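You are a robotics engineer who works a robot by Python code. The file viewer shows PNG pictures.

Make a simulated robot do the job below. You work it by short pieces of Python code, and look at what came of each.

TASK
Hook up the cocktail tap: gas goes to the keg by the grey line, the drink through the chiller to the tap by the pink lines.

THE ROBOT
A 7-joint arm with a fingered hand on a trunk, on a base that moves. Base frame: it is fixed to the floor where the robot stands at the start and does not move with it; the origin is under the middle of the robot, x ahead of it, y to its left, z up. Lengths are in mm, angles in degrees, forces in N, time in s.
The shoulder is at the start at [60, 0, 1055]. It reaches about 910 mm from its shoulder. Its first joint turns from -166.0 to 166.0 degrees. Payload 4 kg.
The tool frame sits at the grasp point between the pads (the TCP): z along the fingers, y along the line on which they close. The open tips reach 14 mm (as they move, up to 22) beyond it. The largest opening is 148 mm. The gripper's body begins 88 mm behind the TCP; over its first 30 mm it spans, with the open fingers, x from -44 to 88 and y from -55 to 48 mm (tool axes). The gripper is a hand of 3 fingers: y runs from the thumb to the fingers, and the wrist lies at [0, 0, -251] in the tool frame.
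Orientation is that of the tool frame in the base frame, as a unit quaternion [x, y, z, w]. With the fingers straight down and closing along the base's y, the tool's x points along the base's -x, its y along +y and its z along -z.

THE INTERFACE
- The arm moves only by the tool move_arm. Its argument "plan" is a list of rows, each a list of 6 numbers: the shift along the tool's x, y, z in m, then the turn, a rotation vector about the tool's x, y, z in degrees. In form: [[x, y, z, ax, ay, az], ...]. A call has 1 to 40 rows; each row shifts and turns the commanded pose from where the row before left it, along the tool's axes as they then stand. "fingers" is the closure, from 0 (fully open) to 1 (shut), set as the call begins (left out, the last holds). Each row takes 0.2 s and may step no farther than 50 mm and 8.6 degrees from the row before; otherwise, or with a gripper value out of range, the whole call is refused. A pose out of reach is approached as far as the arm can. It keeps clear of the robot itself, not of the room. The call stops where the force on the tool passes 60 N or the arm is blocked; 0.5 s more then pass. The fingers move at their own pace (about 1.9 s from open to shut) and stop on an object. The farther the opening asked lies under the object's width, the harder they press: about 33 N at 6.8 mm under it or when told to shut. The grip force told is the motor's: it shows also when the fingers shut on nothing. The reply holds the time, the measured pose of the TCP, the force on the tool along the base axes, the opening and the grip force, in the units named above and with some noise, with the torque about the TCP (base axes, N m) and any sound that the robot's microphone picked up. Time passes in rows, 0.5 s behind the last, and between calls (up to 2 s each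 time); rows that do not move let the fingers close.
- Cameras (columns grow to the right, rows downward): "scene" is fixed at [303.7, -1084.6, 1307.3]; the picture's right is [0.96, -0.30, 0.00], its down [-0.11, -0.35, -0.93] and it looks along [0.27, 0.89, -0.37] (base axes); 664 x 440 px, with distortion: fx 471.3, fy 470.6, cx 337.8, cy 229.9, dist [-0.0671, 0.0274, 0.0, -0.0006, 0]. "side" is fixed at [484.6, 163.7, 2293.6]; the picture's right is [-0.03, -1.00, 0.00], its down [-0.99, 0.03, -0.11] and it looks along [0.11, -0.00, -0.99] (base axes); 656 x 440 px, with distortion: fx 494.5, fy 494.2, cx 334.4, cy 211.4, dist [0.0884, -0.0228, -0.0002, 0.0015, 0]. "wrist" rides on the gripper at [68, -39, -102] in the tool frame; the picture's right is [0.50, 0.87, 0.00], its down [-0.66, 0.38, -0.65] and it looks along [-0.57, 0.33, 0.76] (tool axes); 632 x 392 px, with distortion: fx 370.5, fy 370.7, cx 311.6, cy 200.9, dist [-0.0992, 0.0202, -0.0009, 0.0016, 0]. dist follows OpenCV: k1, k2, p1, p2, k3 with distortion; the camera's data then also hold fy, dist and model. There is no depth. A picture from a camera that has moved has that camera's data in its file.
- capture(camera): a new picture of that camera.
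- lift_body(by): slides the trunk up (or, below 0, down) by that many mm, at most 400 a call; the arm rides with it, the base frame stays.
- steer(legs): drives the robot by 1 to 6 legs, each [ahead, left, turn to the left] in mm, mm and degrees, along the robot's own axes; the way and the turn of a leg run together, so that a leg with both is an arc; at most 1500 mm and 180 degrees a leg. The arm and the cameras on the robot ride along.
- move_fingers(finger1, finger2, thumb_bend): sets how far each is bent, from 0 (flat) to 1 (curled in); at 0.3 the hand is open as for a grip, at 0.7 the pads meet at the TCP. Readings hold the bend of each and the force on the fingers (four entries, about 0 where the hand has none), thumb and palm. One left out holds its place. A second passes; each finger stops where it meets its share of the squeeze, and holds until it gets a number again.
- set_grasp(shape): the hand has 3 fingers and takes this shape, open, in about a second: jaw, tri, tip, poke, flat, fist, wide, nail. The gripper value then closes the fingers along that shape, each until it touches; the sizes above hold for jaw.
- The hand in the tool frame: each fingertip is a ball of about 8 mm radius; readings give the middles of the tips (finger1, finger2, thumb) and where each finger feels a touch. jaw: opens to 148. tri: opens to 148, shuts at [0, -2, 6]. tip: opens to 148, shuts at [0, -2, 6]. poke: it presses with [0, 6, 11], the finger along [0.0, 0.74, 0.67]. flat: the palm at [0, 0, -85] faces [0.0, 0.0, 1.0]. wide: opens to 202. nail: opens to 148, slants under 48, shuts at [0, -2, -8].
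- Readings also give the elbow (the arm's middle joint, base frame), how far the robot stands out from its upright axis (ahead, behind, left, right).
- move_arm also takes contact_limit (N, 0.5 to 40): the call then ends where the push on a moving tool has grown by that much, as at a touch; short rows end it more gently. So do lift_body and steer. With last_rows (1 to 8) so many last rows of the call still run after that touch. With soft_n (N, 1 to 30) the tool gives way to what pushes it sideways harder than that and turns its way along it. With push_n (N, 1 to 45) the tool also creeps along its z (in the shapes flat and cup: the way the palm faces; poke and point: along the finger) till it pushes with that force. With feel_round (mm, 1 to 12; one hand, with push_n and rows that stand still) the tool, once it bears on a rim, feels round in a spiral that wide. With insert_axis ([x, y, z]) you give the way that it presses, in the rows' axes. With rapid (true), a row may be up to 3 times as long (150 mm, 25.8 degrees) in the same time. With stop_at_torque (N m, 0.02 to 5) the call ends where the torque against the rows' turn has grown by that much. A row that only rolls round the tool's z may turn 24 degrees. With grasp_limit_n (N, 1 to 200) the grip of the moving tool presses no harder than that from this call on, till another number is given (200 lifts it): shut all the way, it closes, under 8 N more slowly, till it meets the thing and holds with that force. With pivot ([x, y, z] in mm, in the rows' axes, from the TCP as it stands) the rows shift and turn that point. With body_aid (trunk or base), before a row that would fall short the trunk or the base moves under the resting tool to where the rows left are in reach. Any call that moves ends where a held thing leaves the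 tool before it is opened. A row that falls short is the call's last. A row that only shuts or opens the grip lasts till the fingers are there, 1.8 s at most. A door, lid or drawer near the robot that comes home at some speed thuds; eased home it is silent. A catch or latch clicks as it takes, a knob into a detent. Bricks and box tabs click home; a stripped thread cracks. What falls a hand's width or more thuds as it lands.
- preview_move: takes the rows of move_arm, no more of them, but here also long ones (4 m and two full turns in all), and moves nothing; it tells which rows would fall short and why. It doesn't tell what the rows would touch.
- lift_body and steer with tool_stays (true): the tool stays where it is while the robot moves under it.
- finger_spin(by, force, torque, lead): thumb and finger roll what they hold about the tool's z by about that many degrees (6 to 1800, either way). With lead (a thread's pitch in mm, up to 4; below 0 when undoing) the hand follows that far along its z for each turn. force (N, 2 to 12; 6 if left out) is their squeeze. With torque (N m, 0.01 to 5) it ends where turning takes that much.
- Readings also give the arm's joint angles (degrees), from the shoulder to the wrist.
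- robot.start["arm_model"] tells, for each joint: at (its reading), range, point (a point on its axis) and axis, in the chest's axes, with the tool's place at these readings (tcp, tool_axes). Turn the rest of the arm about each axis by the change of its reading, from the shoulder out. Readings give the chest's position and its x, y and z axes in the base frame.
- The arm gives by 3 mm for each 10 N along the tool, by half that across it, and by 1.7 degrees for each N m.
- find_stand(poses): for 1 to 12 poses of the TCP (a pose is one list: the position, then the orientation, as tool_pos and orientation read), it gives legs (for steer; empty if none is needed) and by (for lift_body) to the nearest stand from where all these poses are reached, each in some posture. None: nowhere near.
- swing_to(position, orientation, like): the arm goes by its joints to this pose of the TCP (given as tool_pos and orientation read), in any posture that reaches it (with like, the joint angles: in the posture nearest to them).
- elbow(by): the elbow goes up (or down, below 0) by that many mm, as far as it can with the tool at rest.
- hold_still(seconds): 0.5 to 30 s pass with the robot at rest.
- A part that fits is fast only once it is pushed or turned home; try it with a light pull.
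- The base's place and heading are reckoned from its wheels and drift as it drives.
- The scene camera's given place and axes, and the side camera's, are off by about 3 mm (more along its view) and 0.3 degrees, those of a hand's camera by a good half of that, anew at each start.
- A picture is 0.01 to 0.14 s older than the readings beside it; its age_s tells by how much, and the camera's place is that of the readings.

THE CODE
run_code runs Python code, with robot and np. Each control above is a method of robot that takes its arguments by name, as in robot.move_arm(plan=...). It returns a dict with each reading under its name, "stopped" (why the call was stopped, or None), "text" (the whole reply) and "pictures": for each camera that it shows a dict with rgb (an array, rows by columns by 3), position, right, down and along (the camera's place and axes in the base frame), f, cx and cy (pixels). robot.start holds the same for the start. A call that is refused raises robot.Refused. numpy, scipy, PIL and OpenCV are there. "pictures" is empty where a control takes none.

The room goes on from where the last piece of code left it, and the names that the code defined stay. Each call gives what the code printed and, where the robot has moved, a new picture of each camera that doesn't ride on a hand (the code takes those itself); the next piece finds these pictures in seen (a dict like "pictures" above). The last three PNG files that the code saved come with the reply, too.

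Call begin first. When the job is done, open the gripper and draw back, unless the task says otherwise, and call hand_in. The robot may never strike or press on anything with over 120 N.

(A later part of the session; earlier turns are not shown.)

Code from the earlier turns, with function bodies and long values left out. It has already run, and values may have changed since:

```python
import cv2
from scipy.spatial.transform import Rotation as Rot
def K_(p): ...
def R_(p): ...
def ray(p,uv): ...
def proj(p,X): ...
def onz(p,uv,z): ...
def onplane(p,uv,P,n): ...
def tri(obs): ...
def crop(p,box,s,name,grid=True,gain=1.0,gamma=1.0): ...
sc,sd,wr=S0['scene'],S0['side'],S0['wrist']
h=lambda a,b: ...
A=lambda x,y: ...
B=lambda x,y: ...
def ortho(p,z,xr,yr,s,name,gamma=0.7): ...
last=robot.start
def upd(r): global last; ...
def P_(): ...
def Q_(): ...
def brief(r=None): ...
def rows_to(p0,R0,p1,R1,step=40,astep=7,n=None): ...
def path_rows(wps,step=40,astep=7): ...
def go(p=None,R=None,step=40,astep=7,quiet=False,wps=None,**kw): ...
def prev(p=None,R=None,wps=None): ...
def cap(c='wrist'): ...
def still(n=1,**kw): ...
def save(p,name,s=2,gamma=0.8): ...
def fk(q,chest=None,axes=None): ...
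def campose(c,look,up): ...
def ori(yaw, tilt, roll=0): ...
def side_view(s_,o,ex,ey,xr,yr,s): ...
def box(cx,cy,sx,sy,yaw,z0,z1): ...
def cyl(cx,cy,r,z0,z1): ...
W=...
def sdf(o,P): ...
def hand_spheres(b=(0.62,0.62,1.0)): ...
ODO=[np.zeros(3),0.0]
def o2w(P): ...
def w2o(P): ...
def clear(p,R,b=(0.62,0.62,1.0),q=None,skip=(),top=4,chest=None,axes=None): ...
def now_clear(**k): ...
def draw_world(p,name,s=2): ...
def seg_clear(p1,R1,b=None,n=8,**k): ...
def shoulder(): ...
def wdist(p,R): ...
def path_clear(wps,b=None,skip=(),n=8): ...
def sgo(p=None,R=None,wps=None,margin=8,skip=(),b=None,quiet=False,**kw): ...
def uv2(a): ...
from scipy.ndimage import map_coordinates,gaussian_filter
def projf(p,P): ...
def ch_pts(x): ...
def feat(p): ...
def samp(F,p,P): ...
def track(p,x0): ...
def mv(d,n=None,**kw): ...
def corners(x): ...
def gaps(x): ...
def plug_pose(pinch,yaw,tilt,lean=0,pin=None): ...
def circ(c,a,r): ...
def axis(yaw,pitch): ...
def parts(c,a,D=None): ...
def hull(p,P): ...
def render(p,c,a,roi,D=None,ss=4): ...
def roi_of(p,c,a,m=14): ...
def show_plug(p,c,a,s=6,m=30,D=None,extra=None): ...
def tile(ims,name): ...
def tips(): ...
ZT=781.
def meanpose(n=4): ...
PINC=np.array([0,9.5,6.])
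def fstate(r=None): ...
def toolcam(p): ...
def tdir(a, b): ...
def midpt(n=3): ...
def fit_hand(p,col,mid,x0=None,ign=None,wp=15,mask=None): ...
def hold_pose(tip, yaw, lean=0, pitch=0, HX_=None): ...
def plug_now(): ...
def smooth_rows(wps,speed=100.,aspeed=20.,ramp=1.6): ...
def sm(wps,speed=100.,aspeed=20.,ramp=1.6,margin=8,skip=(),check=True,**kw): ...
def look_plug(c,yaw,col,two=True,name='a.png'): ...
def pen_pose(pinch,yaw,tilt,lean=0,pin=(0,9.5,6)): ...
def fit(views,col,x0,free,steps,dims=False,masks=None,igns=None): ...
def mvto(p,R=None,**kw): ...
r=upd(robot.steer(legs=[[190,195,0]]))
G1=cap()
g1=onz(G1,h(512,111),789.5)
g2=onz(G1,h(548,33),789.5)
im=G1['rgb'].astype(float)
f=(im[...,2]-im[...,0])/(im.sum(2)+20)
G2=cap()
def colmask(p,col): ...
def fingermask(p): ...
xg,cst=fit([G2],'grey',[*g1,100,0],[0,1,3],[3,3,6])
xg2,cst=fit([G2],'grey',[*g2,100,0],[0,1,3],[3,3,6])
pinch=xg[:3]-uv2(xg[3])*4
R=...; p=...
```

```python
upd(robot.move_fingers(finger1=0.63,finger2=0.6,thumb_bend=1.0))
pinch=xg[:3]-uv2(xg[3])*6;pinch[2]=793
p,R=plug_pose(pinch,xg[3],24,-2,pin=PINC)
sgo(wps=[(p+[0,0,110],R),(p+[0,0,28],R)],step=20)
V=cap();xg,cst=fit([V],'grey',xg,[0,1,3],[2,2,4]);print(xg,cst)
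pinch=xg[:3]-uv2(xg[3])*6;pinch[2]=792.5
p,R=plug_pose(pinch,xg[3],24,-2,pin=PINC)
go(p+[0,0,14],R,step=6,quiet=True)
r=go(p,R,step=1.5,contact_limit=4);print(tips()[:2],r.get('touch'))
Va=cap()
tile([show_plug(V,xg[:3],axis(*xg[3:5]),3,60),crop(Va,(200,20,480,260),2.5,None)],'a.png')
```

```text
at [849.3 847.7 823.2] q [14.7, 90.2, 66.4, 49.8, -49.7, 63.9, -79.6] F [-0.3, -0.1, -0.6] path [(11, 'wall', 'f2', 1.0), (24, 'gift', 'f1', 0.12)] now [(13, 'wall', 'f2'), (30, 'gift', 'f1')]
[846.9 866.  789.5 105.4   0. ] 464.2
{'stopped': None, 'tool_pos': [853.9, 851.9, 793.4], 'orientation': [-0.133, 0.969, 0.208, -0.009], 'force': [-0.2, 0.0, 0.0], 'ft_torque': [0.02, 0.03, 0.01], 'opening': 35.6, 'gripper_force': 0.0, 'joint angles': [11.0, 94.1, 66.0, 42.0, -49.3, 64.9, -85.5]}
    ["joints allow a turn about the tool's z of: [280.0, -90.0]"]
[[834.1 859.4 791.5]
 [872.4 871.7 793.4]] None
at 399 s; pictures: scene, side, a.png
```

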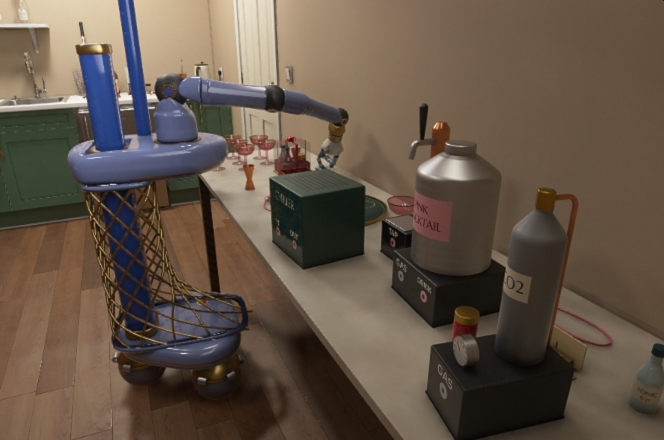

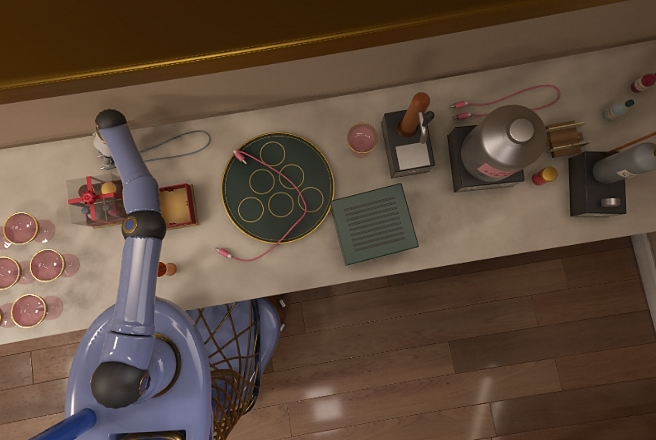

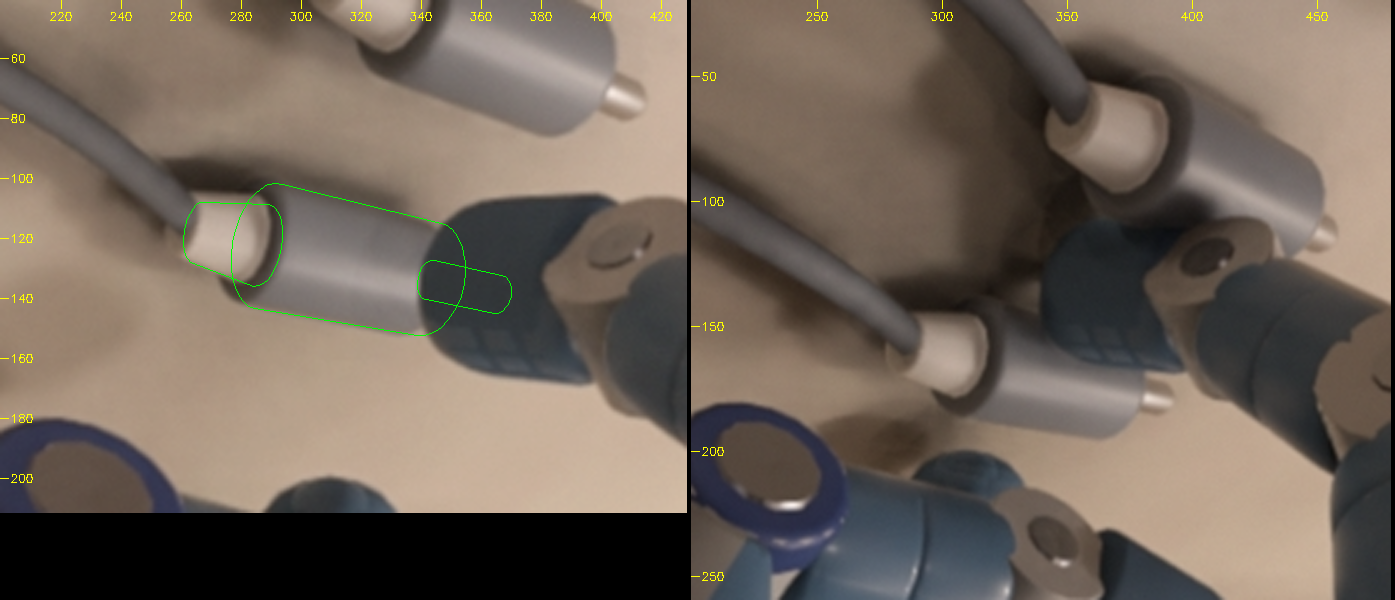

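```python
mv(-uv2(xg[3])*4+[0,0,1],1)
for b in (0.56,0.5,0.465):
    upd(robot.move_fingers(finger1=b));fstate()
print(now_clear())
upd(robot.move_fingers(finger1=0.58))
mvto(P_()+[-10,-5,60],None,step=10)
V=cap();save(V,'a.png',1.5)
xg,cst=fit([V],'grey',xg,[0,1,3],[2,2,4]);print(xg,cst)
tile([show_plug(V,xg[:3],axis(*xg[3:5]),3,40)],'b.png')
```

```text
[0.56, 0.6, 1.0] [[28.8, 17.3, 6.2], [-23.0, 12.7, 6.6]] [0.0, 0.1] 0.1 None [0.26, 0.04, 0.16] None
[0.5, 0.6, 0.99] [[38.7, 22.0, 5.7], [-23.0, 12.7, 6.6]] [0.1, 0.1] 0.0 None [0.06, 0.2, 0.1] None
[0.46, 0.6, 1.0] [[45.0, 25.6, 6.2], [-23.0, 12.7, 6.6]] [0.1, 0.0] 0.0 None [0.02, 0.12, -0.29] None
[(6, 'table', 'f2tip'), (8, 'wall', 'f2'), (20, 'gift', 'f1'), (60, 'redbox', 'cam')]
[847.8 867.3 789.5 102.1   0. ] 425.7
at 406 s; pictures: scene, side, a.png, b.png
```

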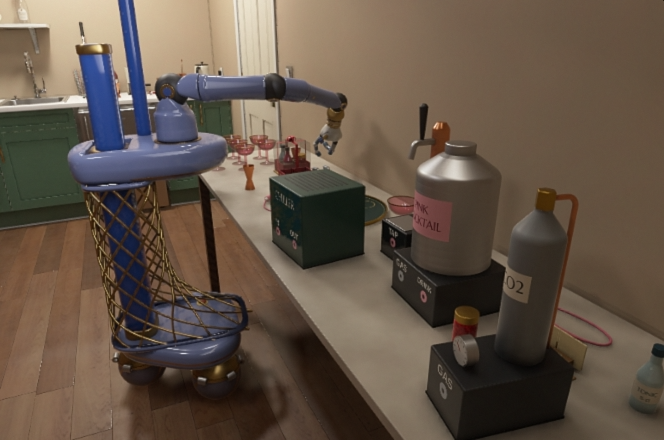

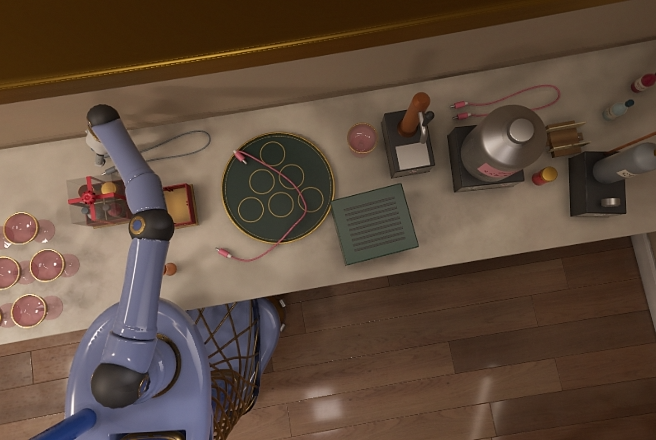

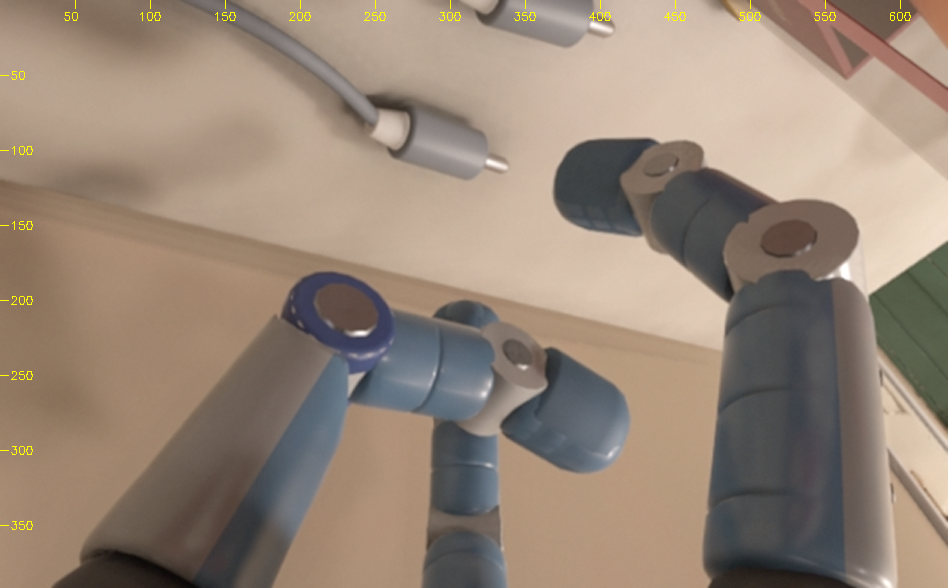

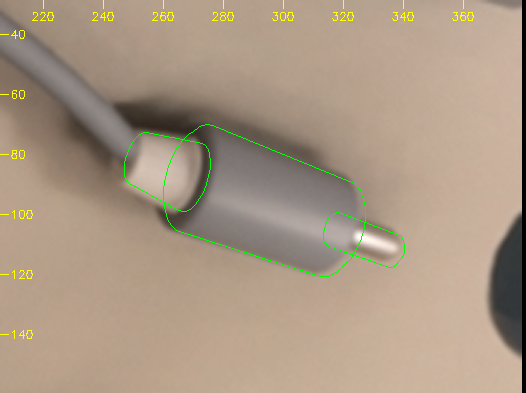

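```python
sgo(wps=[([830,840,990],None),([760,760,1050],ori(95,35,-70))])
upd(robot.set_grasp(shape='jaw'));still(6,fingers=0.79)
r=upd(robot.steer(legs=[[30,-90,0]]));print(r['robot x, y, heading'],r['stopped'])
r=upd(robot.lift_body(by=-45));print(P_(),shoulder())
def pen(pinch,yaw,tilt,top='f1',lean=0,r=9.5):
    az={'th':-90,'f1':30}[top]
    R=Rot.from_rotvec(uv2(yaw)*np.radians(lean))*ori(yaw,tilt,-az)
    return np.array(pinch,float)-R.apply(-uv2(az)*r+[0,0,6]),R
pinch=xg[:3]-uv2(xg[3])*7;pinch[2]=790
for yw in (96,98,100):
    p,R=pen(pinch,yw,55);print(yw,clear(p,R,(0.61,)*3,skip=['table']),round(wdist(p,R)))
p,R=pen(pinch,98,55)
sgo(wps=[(p+[-25,-30,210],R),(p+[-10,-10,120],R)])
V=cap();draw_world(V,'a.png')
```

```text
at [ 760.6  759.2 1049.7] q [47.0, 65.2, 79.3, 86.0, -31.7, 66.4, -48.8] F [0.5, 0.2, 1.4] path [(18, 'wall', 'f2', 0.12), (19, 'gift', 'f1', 0.12)] now [(105, 'wall', 'f2'), (119, 'gift', 'f2tip')]
[221.1, 564.7, 0.5] None
[ 790.7  669.7 1007.3] [ 283.3  564.7 1106.5]
96 [(0, 'gift', 'cam'), (11, 'wall', 'f2'), (72, 'redbox', 'cam'), (163, 'tray', 'wrist')] 616
98 [(3, 'gift', 'cam'), (9, 'wall', 'f2'), (73, 'redbox', 'cam'), (166, 'tray', 'wrist')] 623
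100 [(6, 'gift', 'cam'), (8, 'wall', 'f2'), (73, 'redbox', 'cam'), (169, 'tray', 'wrist')] 630
at [840.1 849.1 919. ] q [22.9, 82.1, 69.6, 66.2, -16.6, 55.0, -24.0] F [0.1, -0.1, 0.3] path [(22, 'gift', 'th', 1.88), (22, 'wall', 'f2', 2.0)] now [(21, 'wall', 'f2'), (23, 'gift', 'th')]
at 419 s; pictures: scene, side, a.png
```

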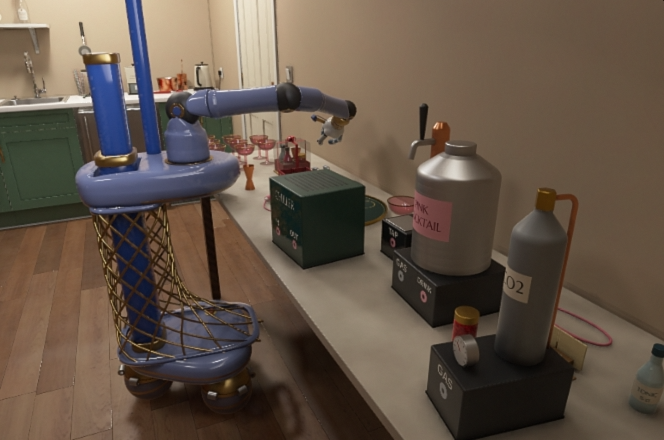

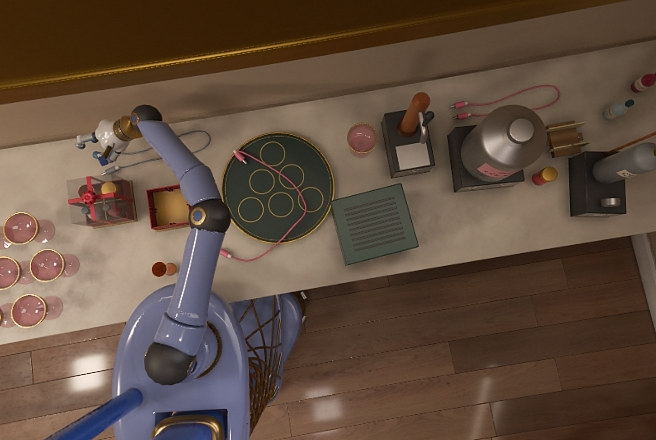

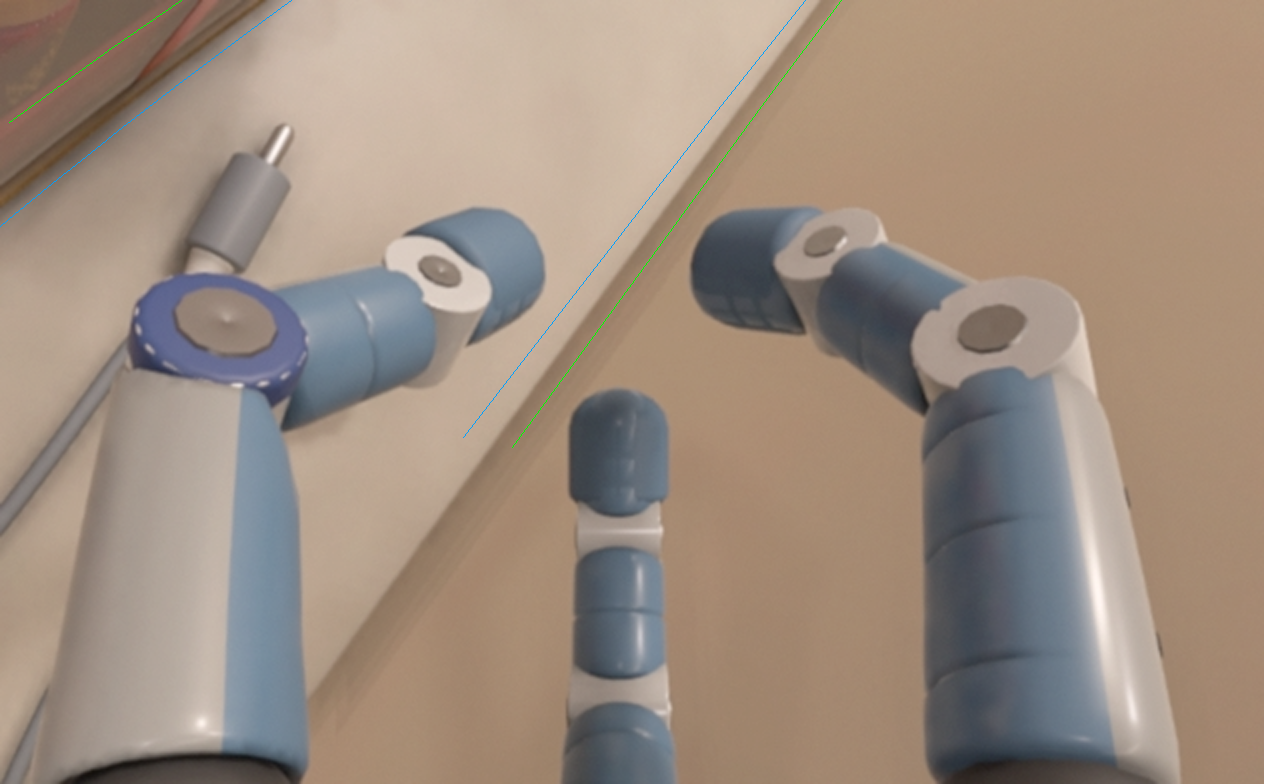

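```python
a_=tri([(G1,h(897,130)),(G2,h(1120,222))]);b_=tri([(G1,h(780,69)),(G2,h(1005,137))]);print(a_,b_,o2w(a_[0]),o2w(b_[0]))
print('model gap',sdf(W['gift'],o2w(np.array([a_[0],b_[0]]))))
print('gold edge',o2w(onz(V,h(0,208),ZT)),o2w(onz(V,h(262,0),ZT)),'edge',o2w(onz(V,h(310,695),ZT)),o2w(onz(V,h(825,0),ZT)))
```

```text
(array([744. , 926.6, 909.7]), [1.7, 1.7]) (array([754.3, 871.6, 909.3]), [0.4, 0.4]) [755.  897.6 909.7] [765.3 842.6 909.3]
model gap [-2.3 -5.3]
gold edge [776.1 780.3 781. ] [761.9 873.3 781. ] edge [938.5 748.1 781. ] [ 877.4 1188.9  781. ]
at 419 s; pictures: none, as the robot has not moved
```

```python
W['gift']=box(701,828,135,128,8.2,ZT,912)
p,R=pen(pinch,99.5,56)
sgo(wps=[(p-uv2(99)*25+[-3,0,70],R),(p-uv2(99)*8+[0,0,24],R)],margin=4,contact_limit=4,step=6)
V=cap();save(V,'a.png',1.5)
xg,cst=fit([V],'grey',xg,[0,1,3],[3,3,4]);print(xg,cst)
tile([show_plug(V,xg[:3],axis(*xg[3:5]),4,40)],'b.png')
```

```text
at [850.1 852.3 825.7] q [17.7, 93.0, 67.9, 54.1, -17.6, 57.7, -33.3] F [-0.7, -0.1, 0.1] path [(9, 'wall', 'f2', 1.88), (21, 'gift', 'cam', 2.0)] now [(10, 'wall', 'f2'), (21, 'gift', 'cam')]
[847.7 865.5 789.5 105.6   0. ] 868.1
at 423 s; pictures: scene, side, a.png, b.png
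```

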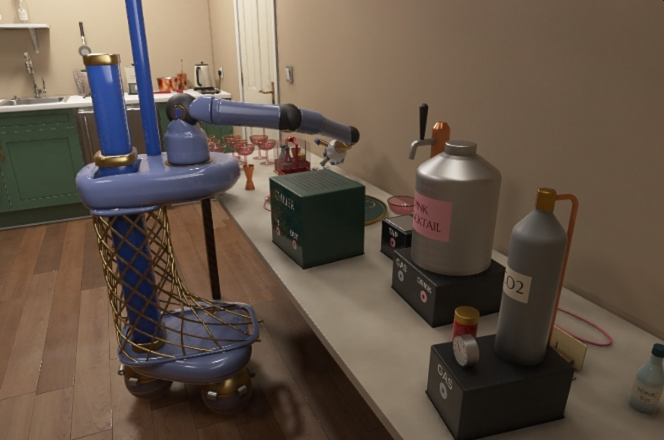

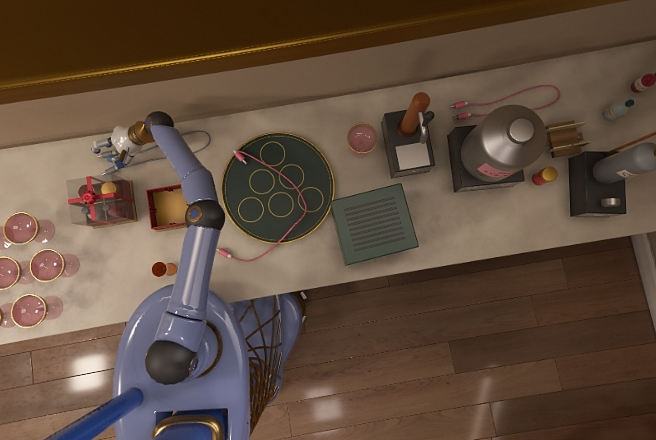

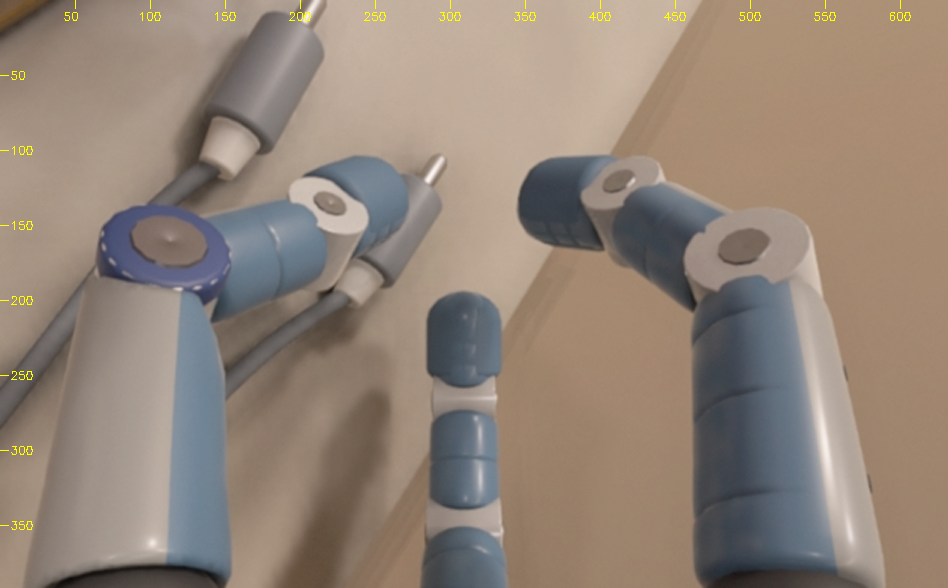

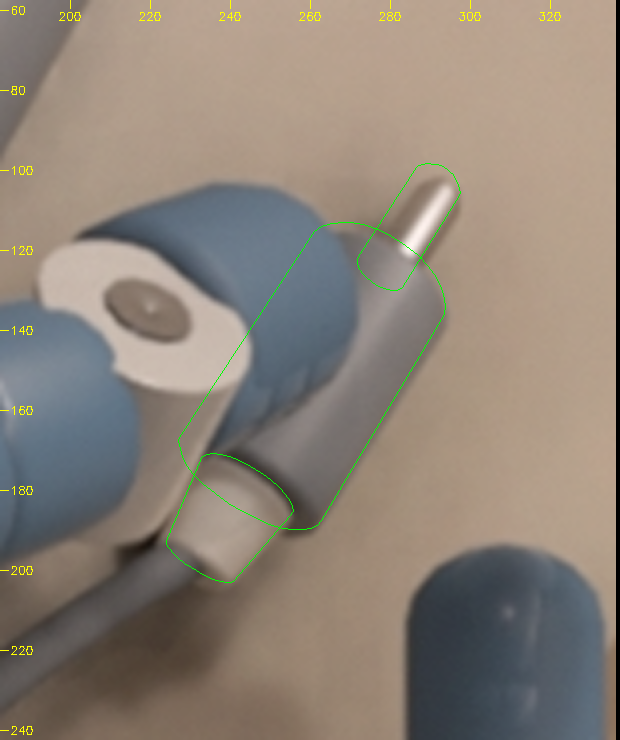

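```python
def fine(p,R,n=1,**kw):
    for i in range(n):
        pm,Rm=meanpose(3)
        r=upd(robot.move_arm(plan=rows_to(pm,Rm,p,R,4,4),**kw))
        if r['stopped']: print(r['stopped']);break
    return r
def pen_take(x,yaw,tilt,top,back=7,force=20,press=2.5):
    pinch=x[:3]-uv2(x[3])*back;pinch[2]=789
    p,R=pen(pinch,yaw,tilt,top)
    fine(p+[0,0,14],R,2,contact_limit=5)
    r=mv([0,0,-22],15,contact_limit=4);T=tips();low=[0,1] if top=='th' else [1,2]
    print('touch at',T[low],'mid err',T[low].mean(0)-pinch,r.get('touch'),r['stopped'] is not None)
    return p,R
def close_lift(press=2.5,force=20,lift=25):
    mv([0,0,-press],1);r=still(3);print('pressed',r['mean force'],r['finger forces'])
    Va=cap()
    r=still(9,fingers=1.0,grasp_limit_n=force);print('shut',r['fingertips'],r['finger forces'],r.get('touch'),r['mean force'],r['gripper_force'])
    Vb=cap()
    r=mv([0,0,lift],8);print(r['stopped']);r=still(3);print('up',r['fingertips'],r['finger forces'],r.get('touch'),r['mean force'],r['gripper_force'])
    Vc=cap()
    tile([crop(v,(200,50,420,260),2.5,None) for v in (Va,Vb,Vc)],'a.png');return Vc
xg[3]=103.5
p,R=pen_take(xg,100,56,'f1')
V=cap();save(V,'a.png',1.5)
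```

```text
touch at [[868.1 861.6 789.4]
 [828.7 854.6 788.7]] mid err [-0.9 -0.6  0. ] [None, None, [-5.6, -24.9, 14.8]] True
at 430 s; pictures: scene, side, a.png
```

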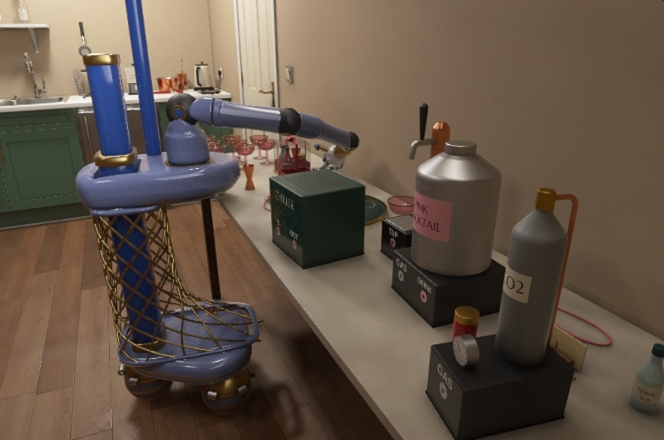

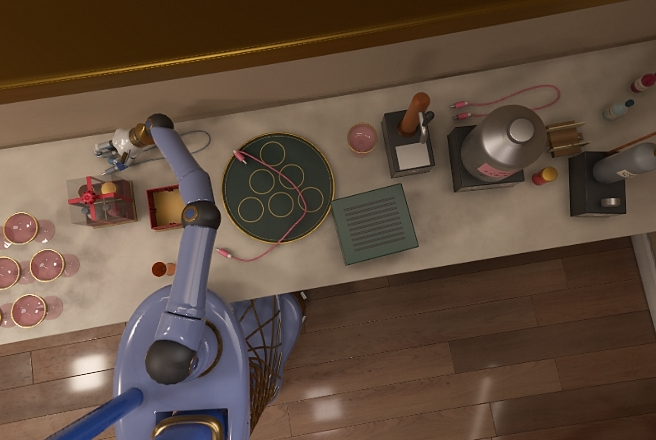

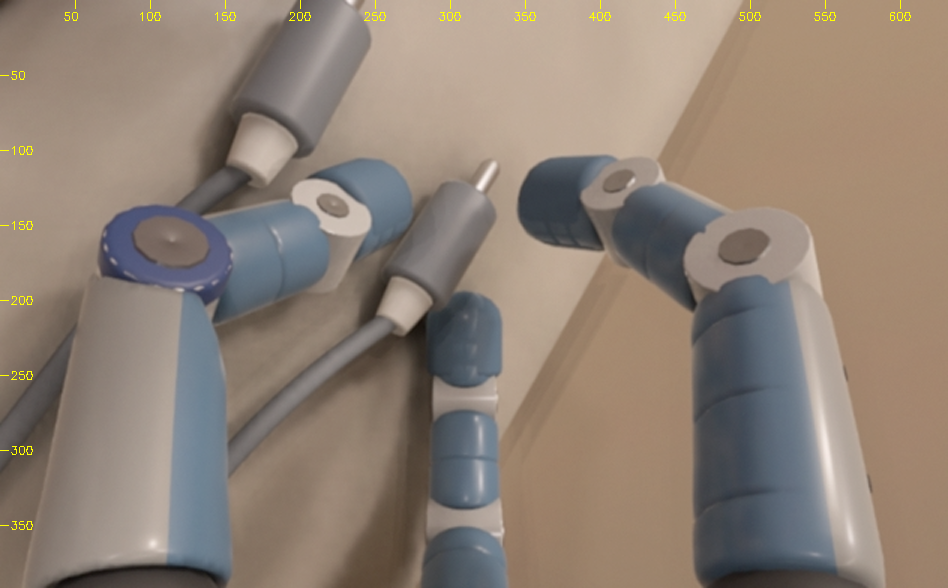

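```python
Vc=close_lift(3.0,20,25)
```

```text
pressed [-1.62, 0.15, 7.58] [0.0, 0.9, 0.0, 0.0, 6.6, 0.0]
shut [[7.1, 3.7, 5.0], [-12.3, 8.8, 4.2], [-0.1, -16.2, 4.8]] [8.6, 6.7, 0.0, 0.1, 7.5, 0.1] [[4.7, 1.7, 13.1], [-9.5, 4.0, 4.9], [-3.0, -13.0, 4.8]] [-0.32, 0.03, 3.16] 12.9
stopped in row 5: the held thing left the tool; the commanded pose is now the measured one
up [[4.1, 1.7, 6.0], [-6.1, 4.9, 5.8], [-0.2, -8.4, 5.3]] [0.1, 0.1, 0.1, 0.0, 0.1, 0.0] None [-0.03, -0.27, 2.3] 16.9
at 436 s; pictures: scene, side, a.png
```

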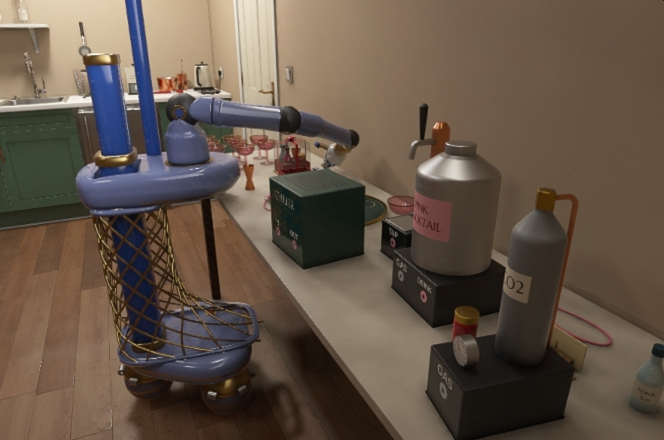

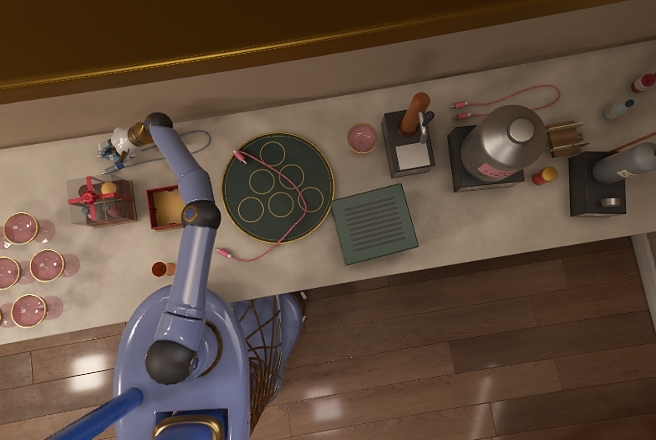

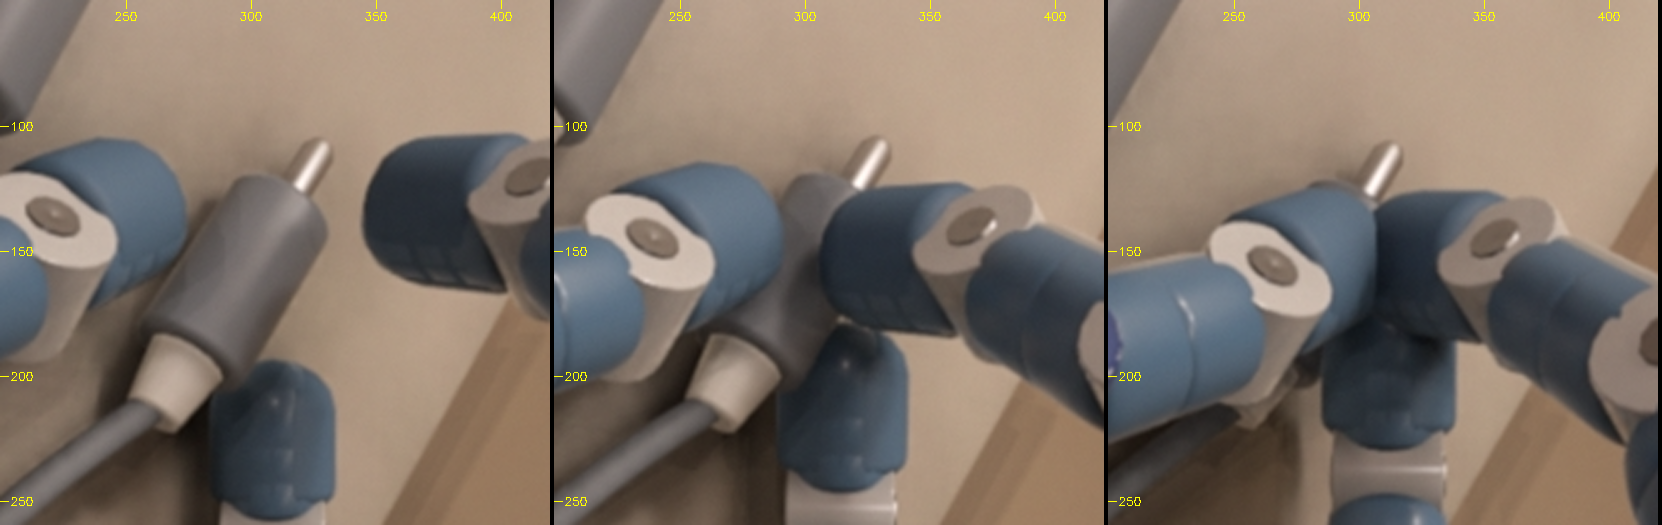

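```python
r=mv([0,0,12],3);r=still(6,fingers=0.79);r=mv(-uv2(100)*4+[0,0,4],1)
V=cap();xg,cst=fit([V],'grey',xg,[0,1,3],[3,3,4]);print(xg,cst)
tile([show_plug(V,xg[:3],axis(*xg[3:5]),4,40)],'b.png')
def lowf(top):
    ff=last['finger forces'];return (ff[0],ff[1]) if top=='th' else (ff[1],ff[4])   # right, left finger
def level(top,yaw,target=9,n=4):
    for i in range(n):
        r=still(3);fr,fl=lowf(top);print('  right',fr,'left',fl,'F',r['mean force'],'z',tips()[[0,1] if top=='th' else [1,2],2])
        if abs(fr-fl)<1.5 and fr+fl>target-1.5: break
        ang=np.clip((fl-fr)*0.45,-2.5,2.5) if abs(fr-fl)>=1.5 else 0
        dz=np.clip((target-fr-fl)/2.6,-1,2.5)
        piv=np.array(last['fingertips'])[[0,1] if top=='th' else [1,2]].mean(0)
        upd(robot.move_arm(plan=[[*map(float,Q_().inv().apply([0,0,-dz])/1000),*map(float,Q_().inv().apply(uv2(yaw))*ang)]],pivot=piv.tolist()))
```

```text
[847.7 868.  789.5 106.4   0. ] 795.0
at 440 s; pictures: scene, side, b.png
```

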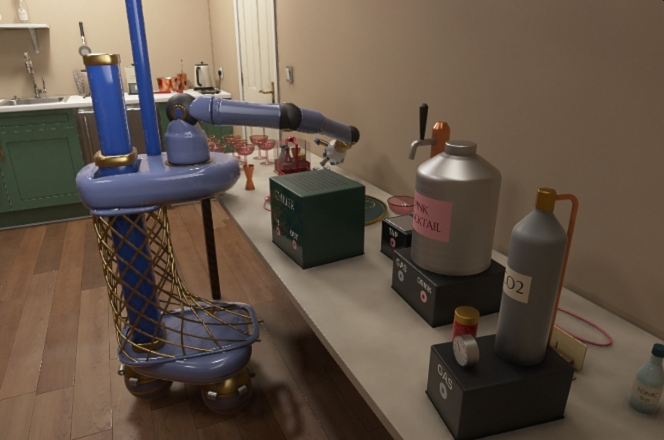

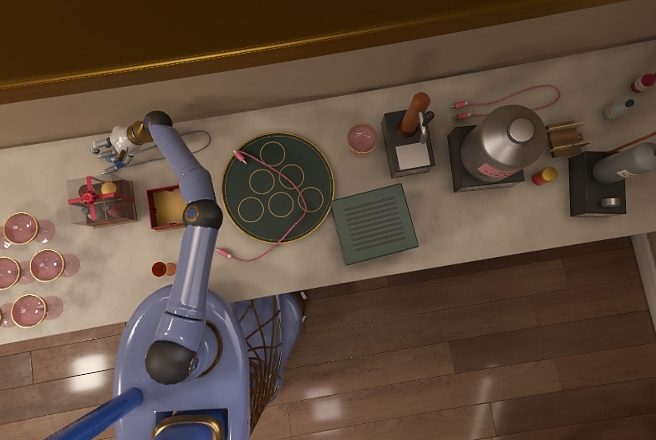

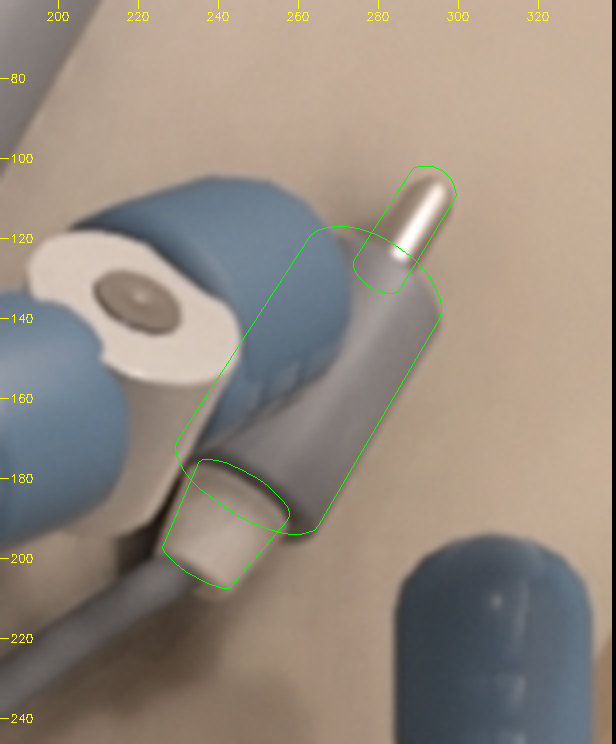

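```python
xg[3]=104
pinch=xg[:3]-uv2(xg[3])*8;pinch[2]=789
p,R=pen(pinch,100.5,56,'f1',lean=1.5)
fine(p+[0,0,14],R,2,contact_limit=5)
r=mv([0,0,-22],15,contact_limit=4)
mv([0,0,-2],1)
level('f1',100.5,11,5)
print(tips(),pinch,now_clear())
```

```text
right 4.1 left 2.8 F [0.14, 0.76, 6.04] z [788.1 789.3]
  right 4.9 left 5.8 F [-0.59, 0.3, 10.75] z [788.2 789.4]
[[847.2 877.1 817.1]
 [868.2 862.6 788.2]
 [829.6 854.6 789.4]] [849.6 860.2 789. ] [(-1, 'table', 'f2tip'), (6, 'wall', 'wrist'), (18, 'gift', 'cam'), (74, 'redbox', 'cam')]
at 449 s; pictures: scene, side
```

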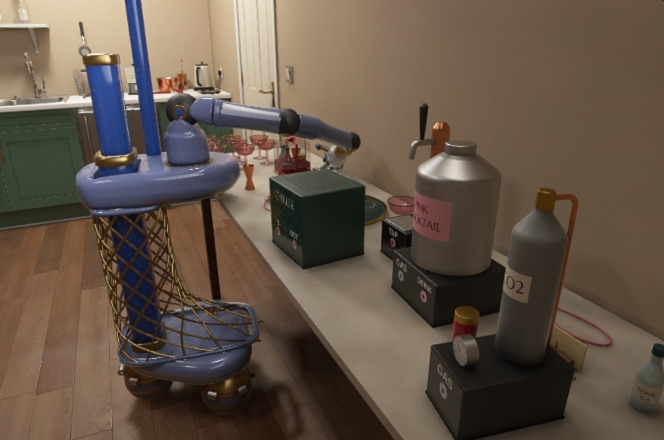

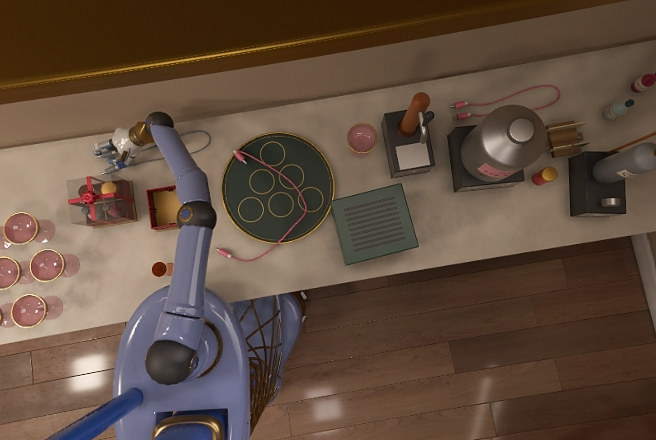

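```python
def hs(tag=''):
    r=last;print(tag,r['fingertips'],[r['finger forces'][i] for i in (0,1,4)],r.get('touch'),r.get('mean force'),r['gripper_force'],r['opening'],r['stopped'])
Va=cap()
dn=lambda d:[float(v) for v in Q_().inv().apply([0,0,-d])/1000]+[0,0,0]
r=upd(robot.move_arm(plan=[dn(1),dn(1)]+[[0]*6]*8,fingers=1.0,grasp_limit_n=20));hs('shut')
r=still(8);hs('wait')
Vb=cap()
tile([crop(v,(200,50,420,260),2.5,None) for v in (Va,Vb)],'a.png')
```

```text
shut [[8.6, -1.4, 3.3], [2.3, 7.0, 3.0], [0.5, -11.8, 3.9]] [0.0, 0.1, 6.0] [None, None, [-1.5, -6.7, 6.2]] [-0.72, -0.31, 9.96] 19.9 8.1 stopped in row 10: the held thing left the tool; the commanded pose is now the measured one
wait [[7.6, -3.3, 3.8], [4.2, 6.1, 3.1], [0.5, -10.2, 5.3]] [0.0, 0.0, 0.0] None [-0.34, -0.65, 5.54] 18.8 2.3 stopped in row 3: the held thing left the tool; the commanded pose is now the measured one
at 453 s; pictures: scene, side, a.png
```

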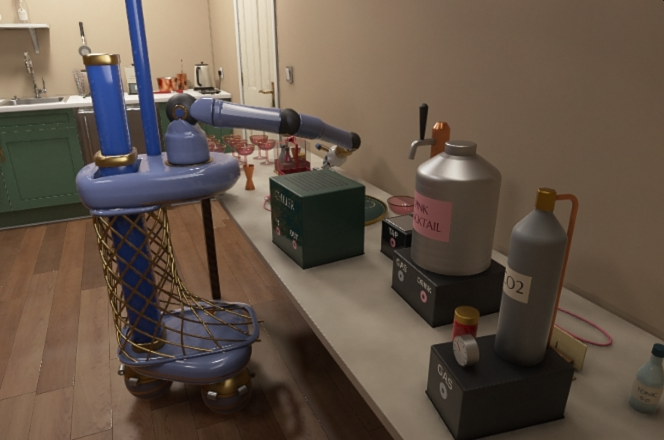

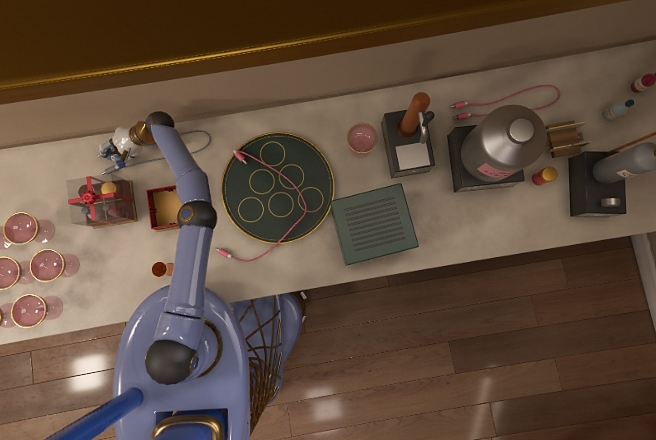

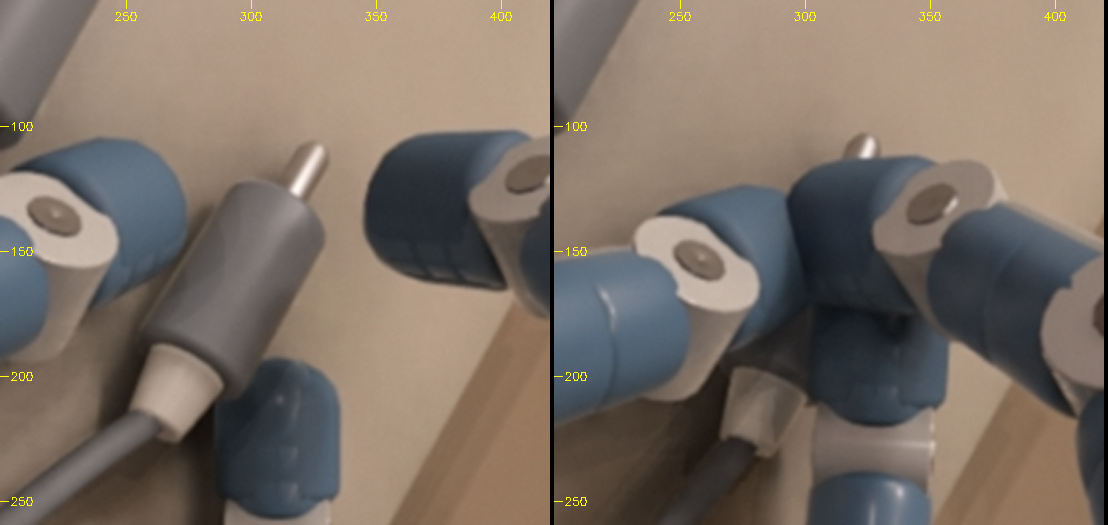

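```python
mv([0,0,6],2);r=still(6,fingers=0.79)
mvto(P_()-uv2(99)*25+[-3,0,50],None,step=8)
sgo(P_()+[-25,-20,130],None,margin=4)
upd(robot.move_fingers(finger1=0.6,finger2=0.6,thumb_bend=1.0))
pinch=xg[:3]-uv2(102)*4;pinch[2]=790
p,R=plug_pose(pinch,102,25,-1,pin=PINC)
sgo(wps=[(p+[-20,-10,190],R),(p+[-3,0,110],R),(p+[-3,0,45],R)],step=25)
V=cap();xg,cst=fit([V],'grey',xg,[0,1,3],[3,3,6]);print(xg,cst)
tile([show_plug(V,xg[:3],axis(*xg[3:5]),4,50)],'b.png')
```

```text
at [826.6 815.3 986.5] q [27.7, 75.2, 71.5, 68.5, -11.5, 62.6, -23.5] F [0.0, -0.5, 0.6] path [(11, 'wall', 'wrist', 0.12), (39, 'gift', 'th', 0.5)] now [(35, 'wall', 'wrist'), (67, 'gift', 'thtip')]
at [849.  853.8 836. ] q [8.1, 80.2, 63.6, 57.7, -43.5, 61.2, -66.9] F [0.2, 0.5, -1.0] path [(12, 'wall', 'f2', 2.0), (30, 'gift', 'f1', 2.62)] now [(11, 'wall', 'f2'), (32, 'gift', 'f1')]
[851.4 867.2 789.5 107.9   0. ] 455.8
at 465 s; pictures: scene, side, b.png
```

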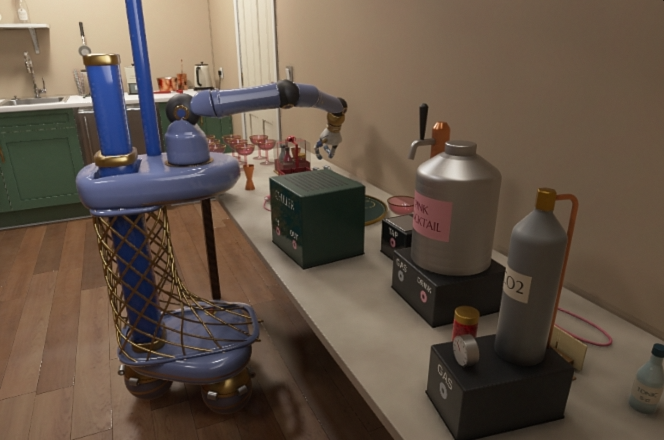

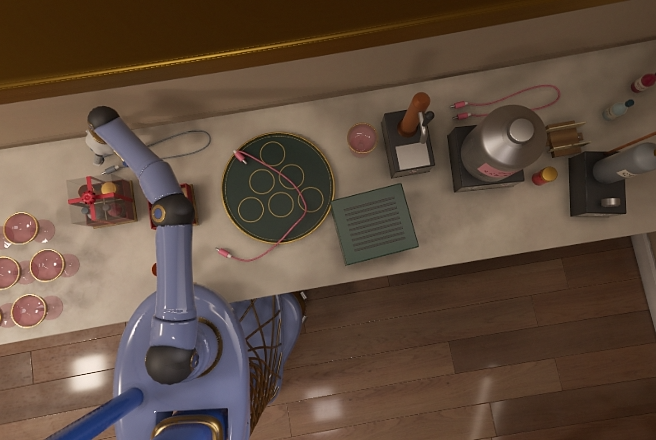

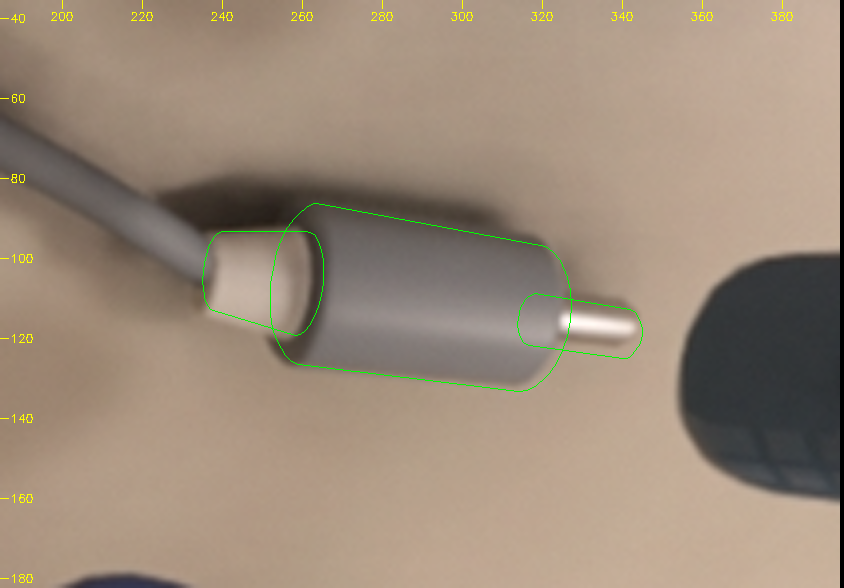

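```python
def y_take(x,yaw,tilt,lean=0,back=2):
    pinch=x[:3]-uv2(x[3])*back;pinch[2]=791
    p,R=plug_pose(pinch,yaw,tilt,lean,pin=PINC);print(clear(p,R,last['bend'],skip=['table']))
    go(p+[0,0,25],R,step=6,quiet=True,contact_limit=5)
    fine(p+[0,0,16],R,2,contact_limit=5)
    r=mv([0,0,-24],16,contact_limit=4);T=tips();print('touch',T[:2],'mid err',T[:2].mean(0)-pinch,r.get('touch'))
def y_close():
    still(1,grasp_limit_n=200);Va=cap()
    for b in (0.7,0.8):
        upd(robot.move_fingers(finger1=b,finger2=b));still(3);hs(b)
    Vb=cap()
    r=mv([0,0,25],8);print(r['stopped']);still(3);hs('up')
    Vc=cap();tile([crop(v,(230,70,450,260),2.5,None) for v in (Va,Vb,Vc)],'a.png')
y_take(xg,106,20,-2,back=1)
y_close()
```

```text
[(8, 'wall', 'f2'), (35, 'gift', 'cam'), (64, 'redbox', 'cam'), (226, 'tray', 'cam')]
touch [[828.7 862.3 791.6]
 [873.4 875.3 792.9]] mid err [-0.7  2.6  1.2] [[24.6, 9.5, 16.2], None, None]
0.7 [[20.0, 8.6, 12.6], [-8.6, 14.2, 10.1], [0.2, 27.9, -37.7]] [16.4, 7.9, 0.0] [[19.3, 7.3, 17.5], [-4.2, 12.6, 10.3], None] [-1.73, 2.23, 14.61] 12.3 41.8 None
0.8 [[18.6, 6.8, 10.8], [-10.0, 12.3, 10.0], [0.2, 27.9, -37.7]] [16.9, 6.6, 0.1] [[18.1, 5.0, 17.1], [-4.7, 9.9, 10.1], None] [-2.81, 2.83, 12.87] 11.5 41.4 None
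None
up [[15.7, -4.6, 6.7], [-12.1, 5.1, 6.7], [0.0, 28.8, -38.2]] [2.0, 1.9, 0.0] [[9.6, -4.6, 8.6], [-6.3, 3.1, 7.8], None] [-0.25, 0.0, -0.21] 1.8 43.4 None
at 483 s; pictures: scene, side, a.png
```

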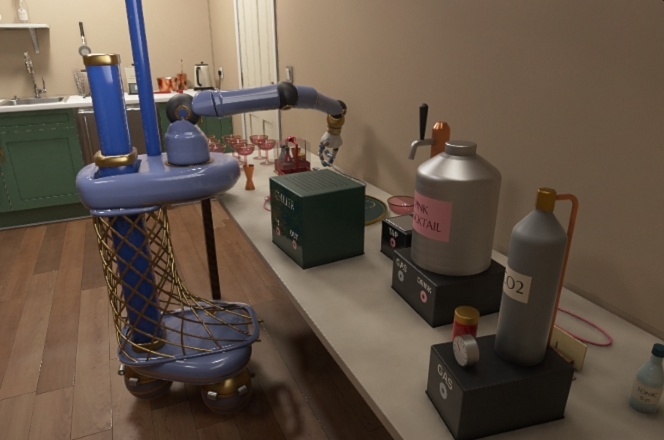

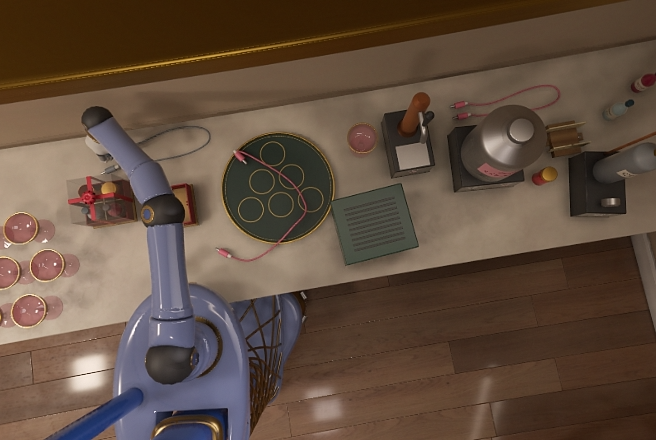

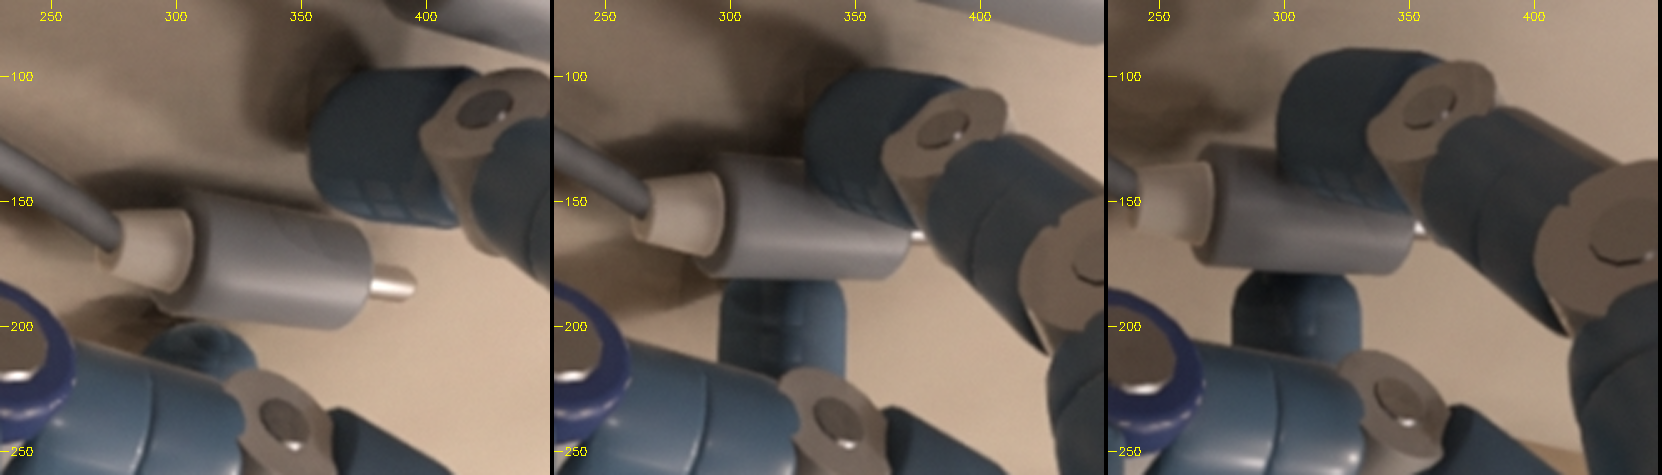

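```python
mv([0,0,-10],3);ims=[]
for b in (0.8,0.9,0.95):
    upd(robot.move_fingers(finger1=b,finger2=b));still(3);hs(b)
    ims.append(crop(cap(),(230,70,450,260),2.5,None))
tile(ims,'a.png')
```

```text
0.8 [[14.2, -5.0, 4.6], [-12.2, 5.1, 6.3], [-0.6, 27.6, -38.3]] [10.3, 9.6, 0.0] [[9.1, -4.0, 5.5], [-6.7, 1.7, 8.4], None] [0.1, -0.13, -0.31] 9.9 41.3 None
0.9 [[11.9, -5.7, 3.6], [-11.7, 5.3, 3.9], [0.4, 28.3, -38.9]] [11.6, 10.8, 0.0] [[7.6, -5.3, 5.5], [-7.7, 2.3, 6.1], None] [0.04, -0.06, -0.22] 11.1 40.3 None
0.95 [[10.9, -8.3, 1.5], [-12.5, 5.7, 4.6], [-0.1, 27.8, -40.3]] [13.2, 12.5, 0.1] [[6.7, -6.2, 5.5], [-8.3, 2.0, 6.5], None] [-0.02, 0.1, -0.09] 13.2 40.9 None
at 489 s; pictures: scene, side, a.png
```

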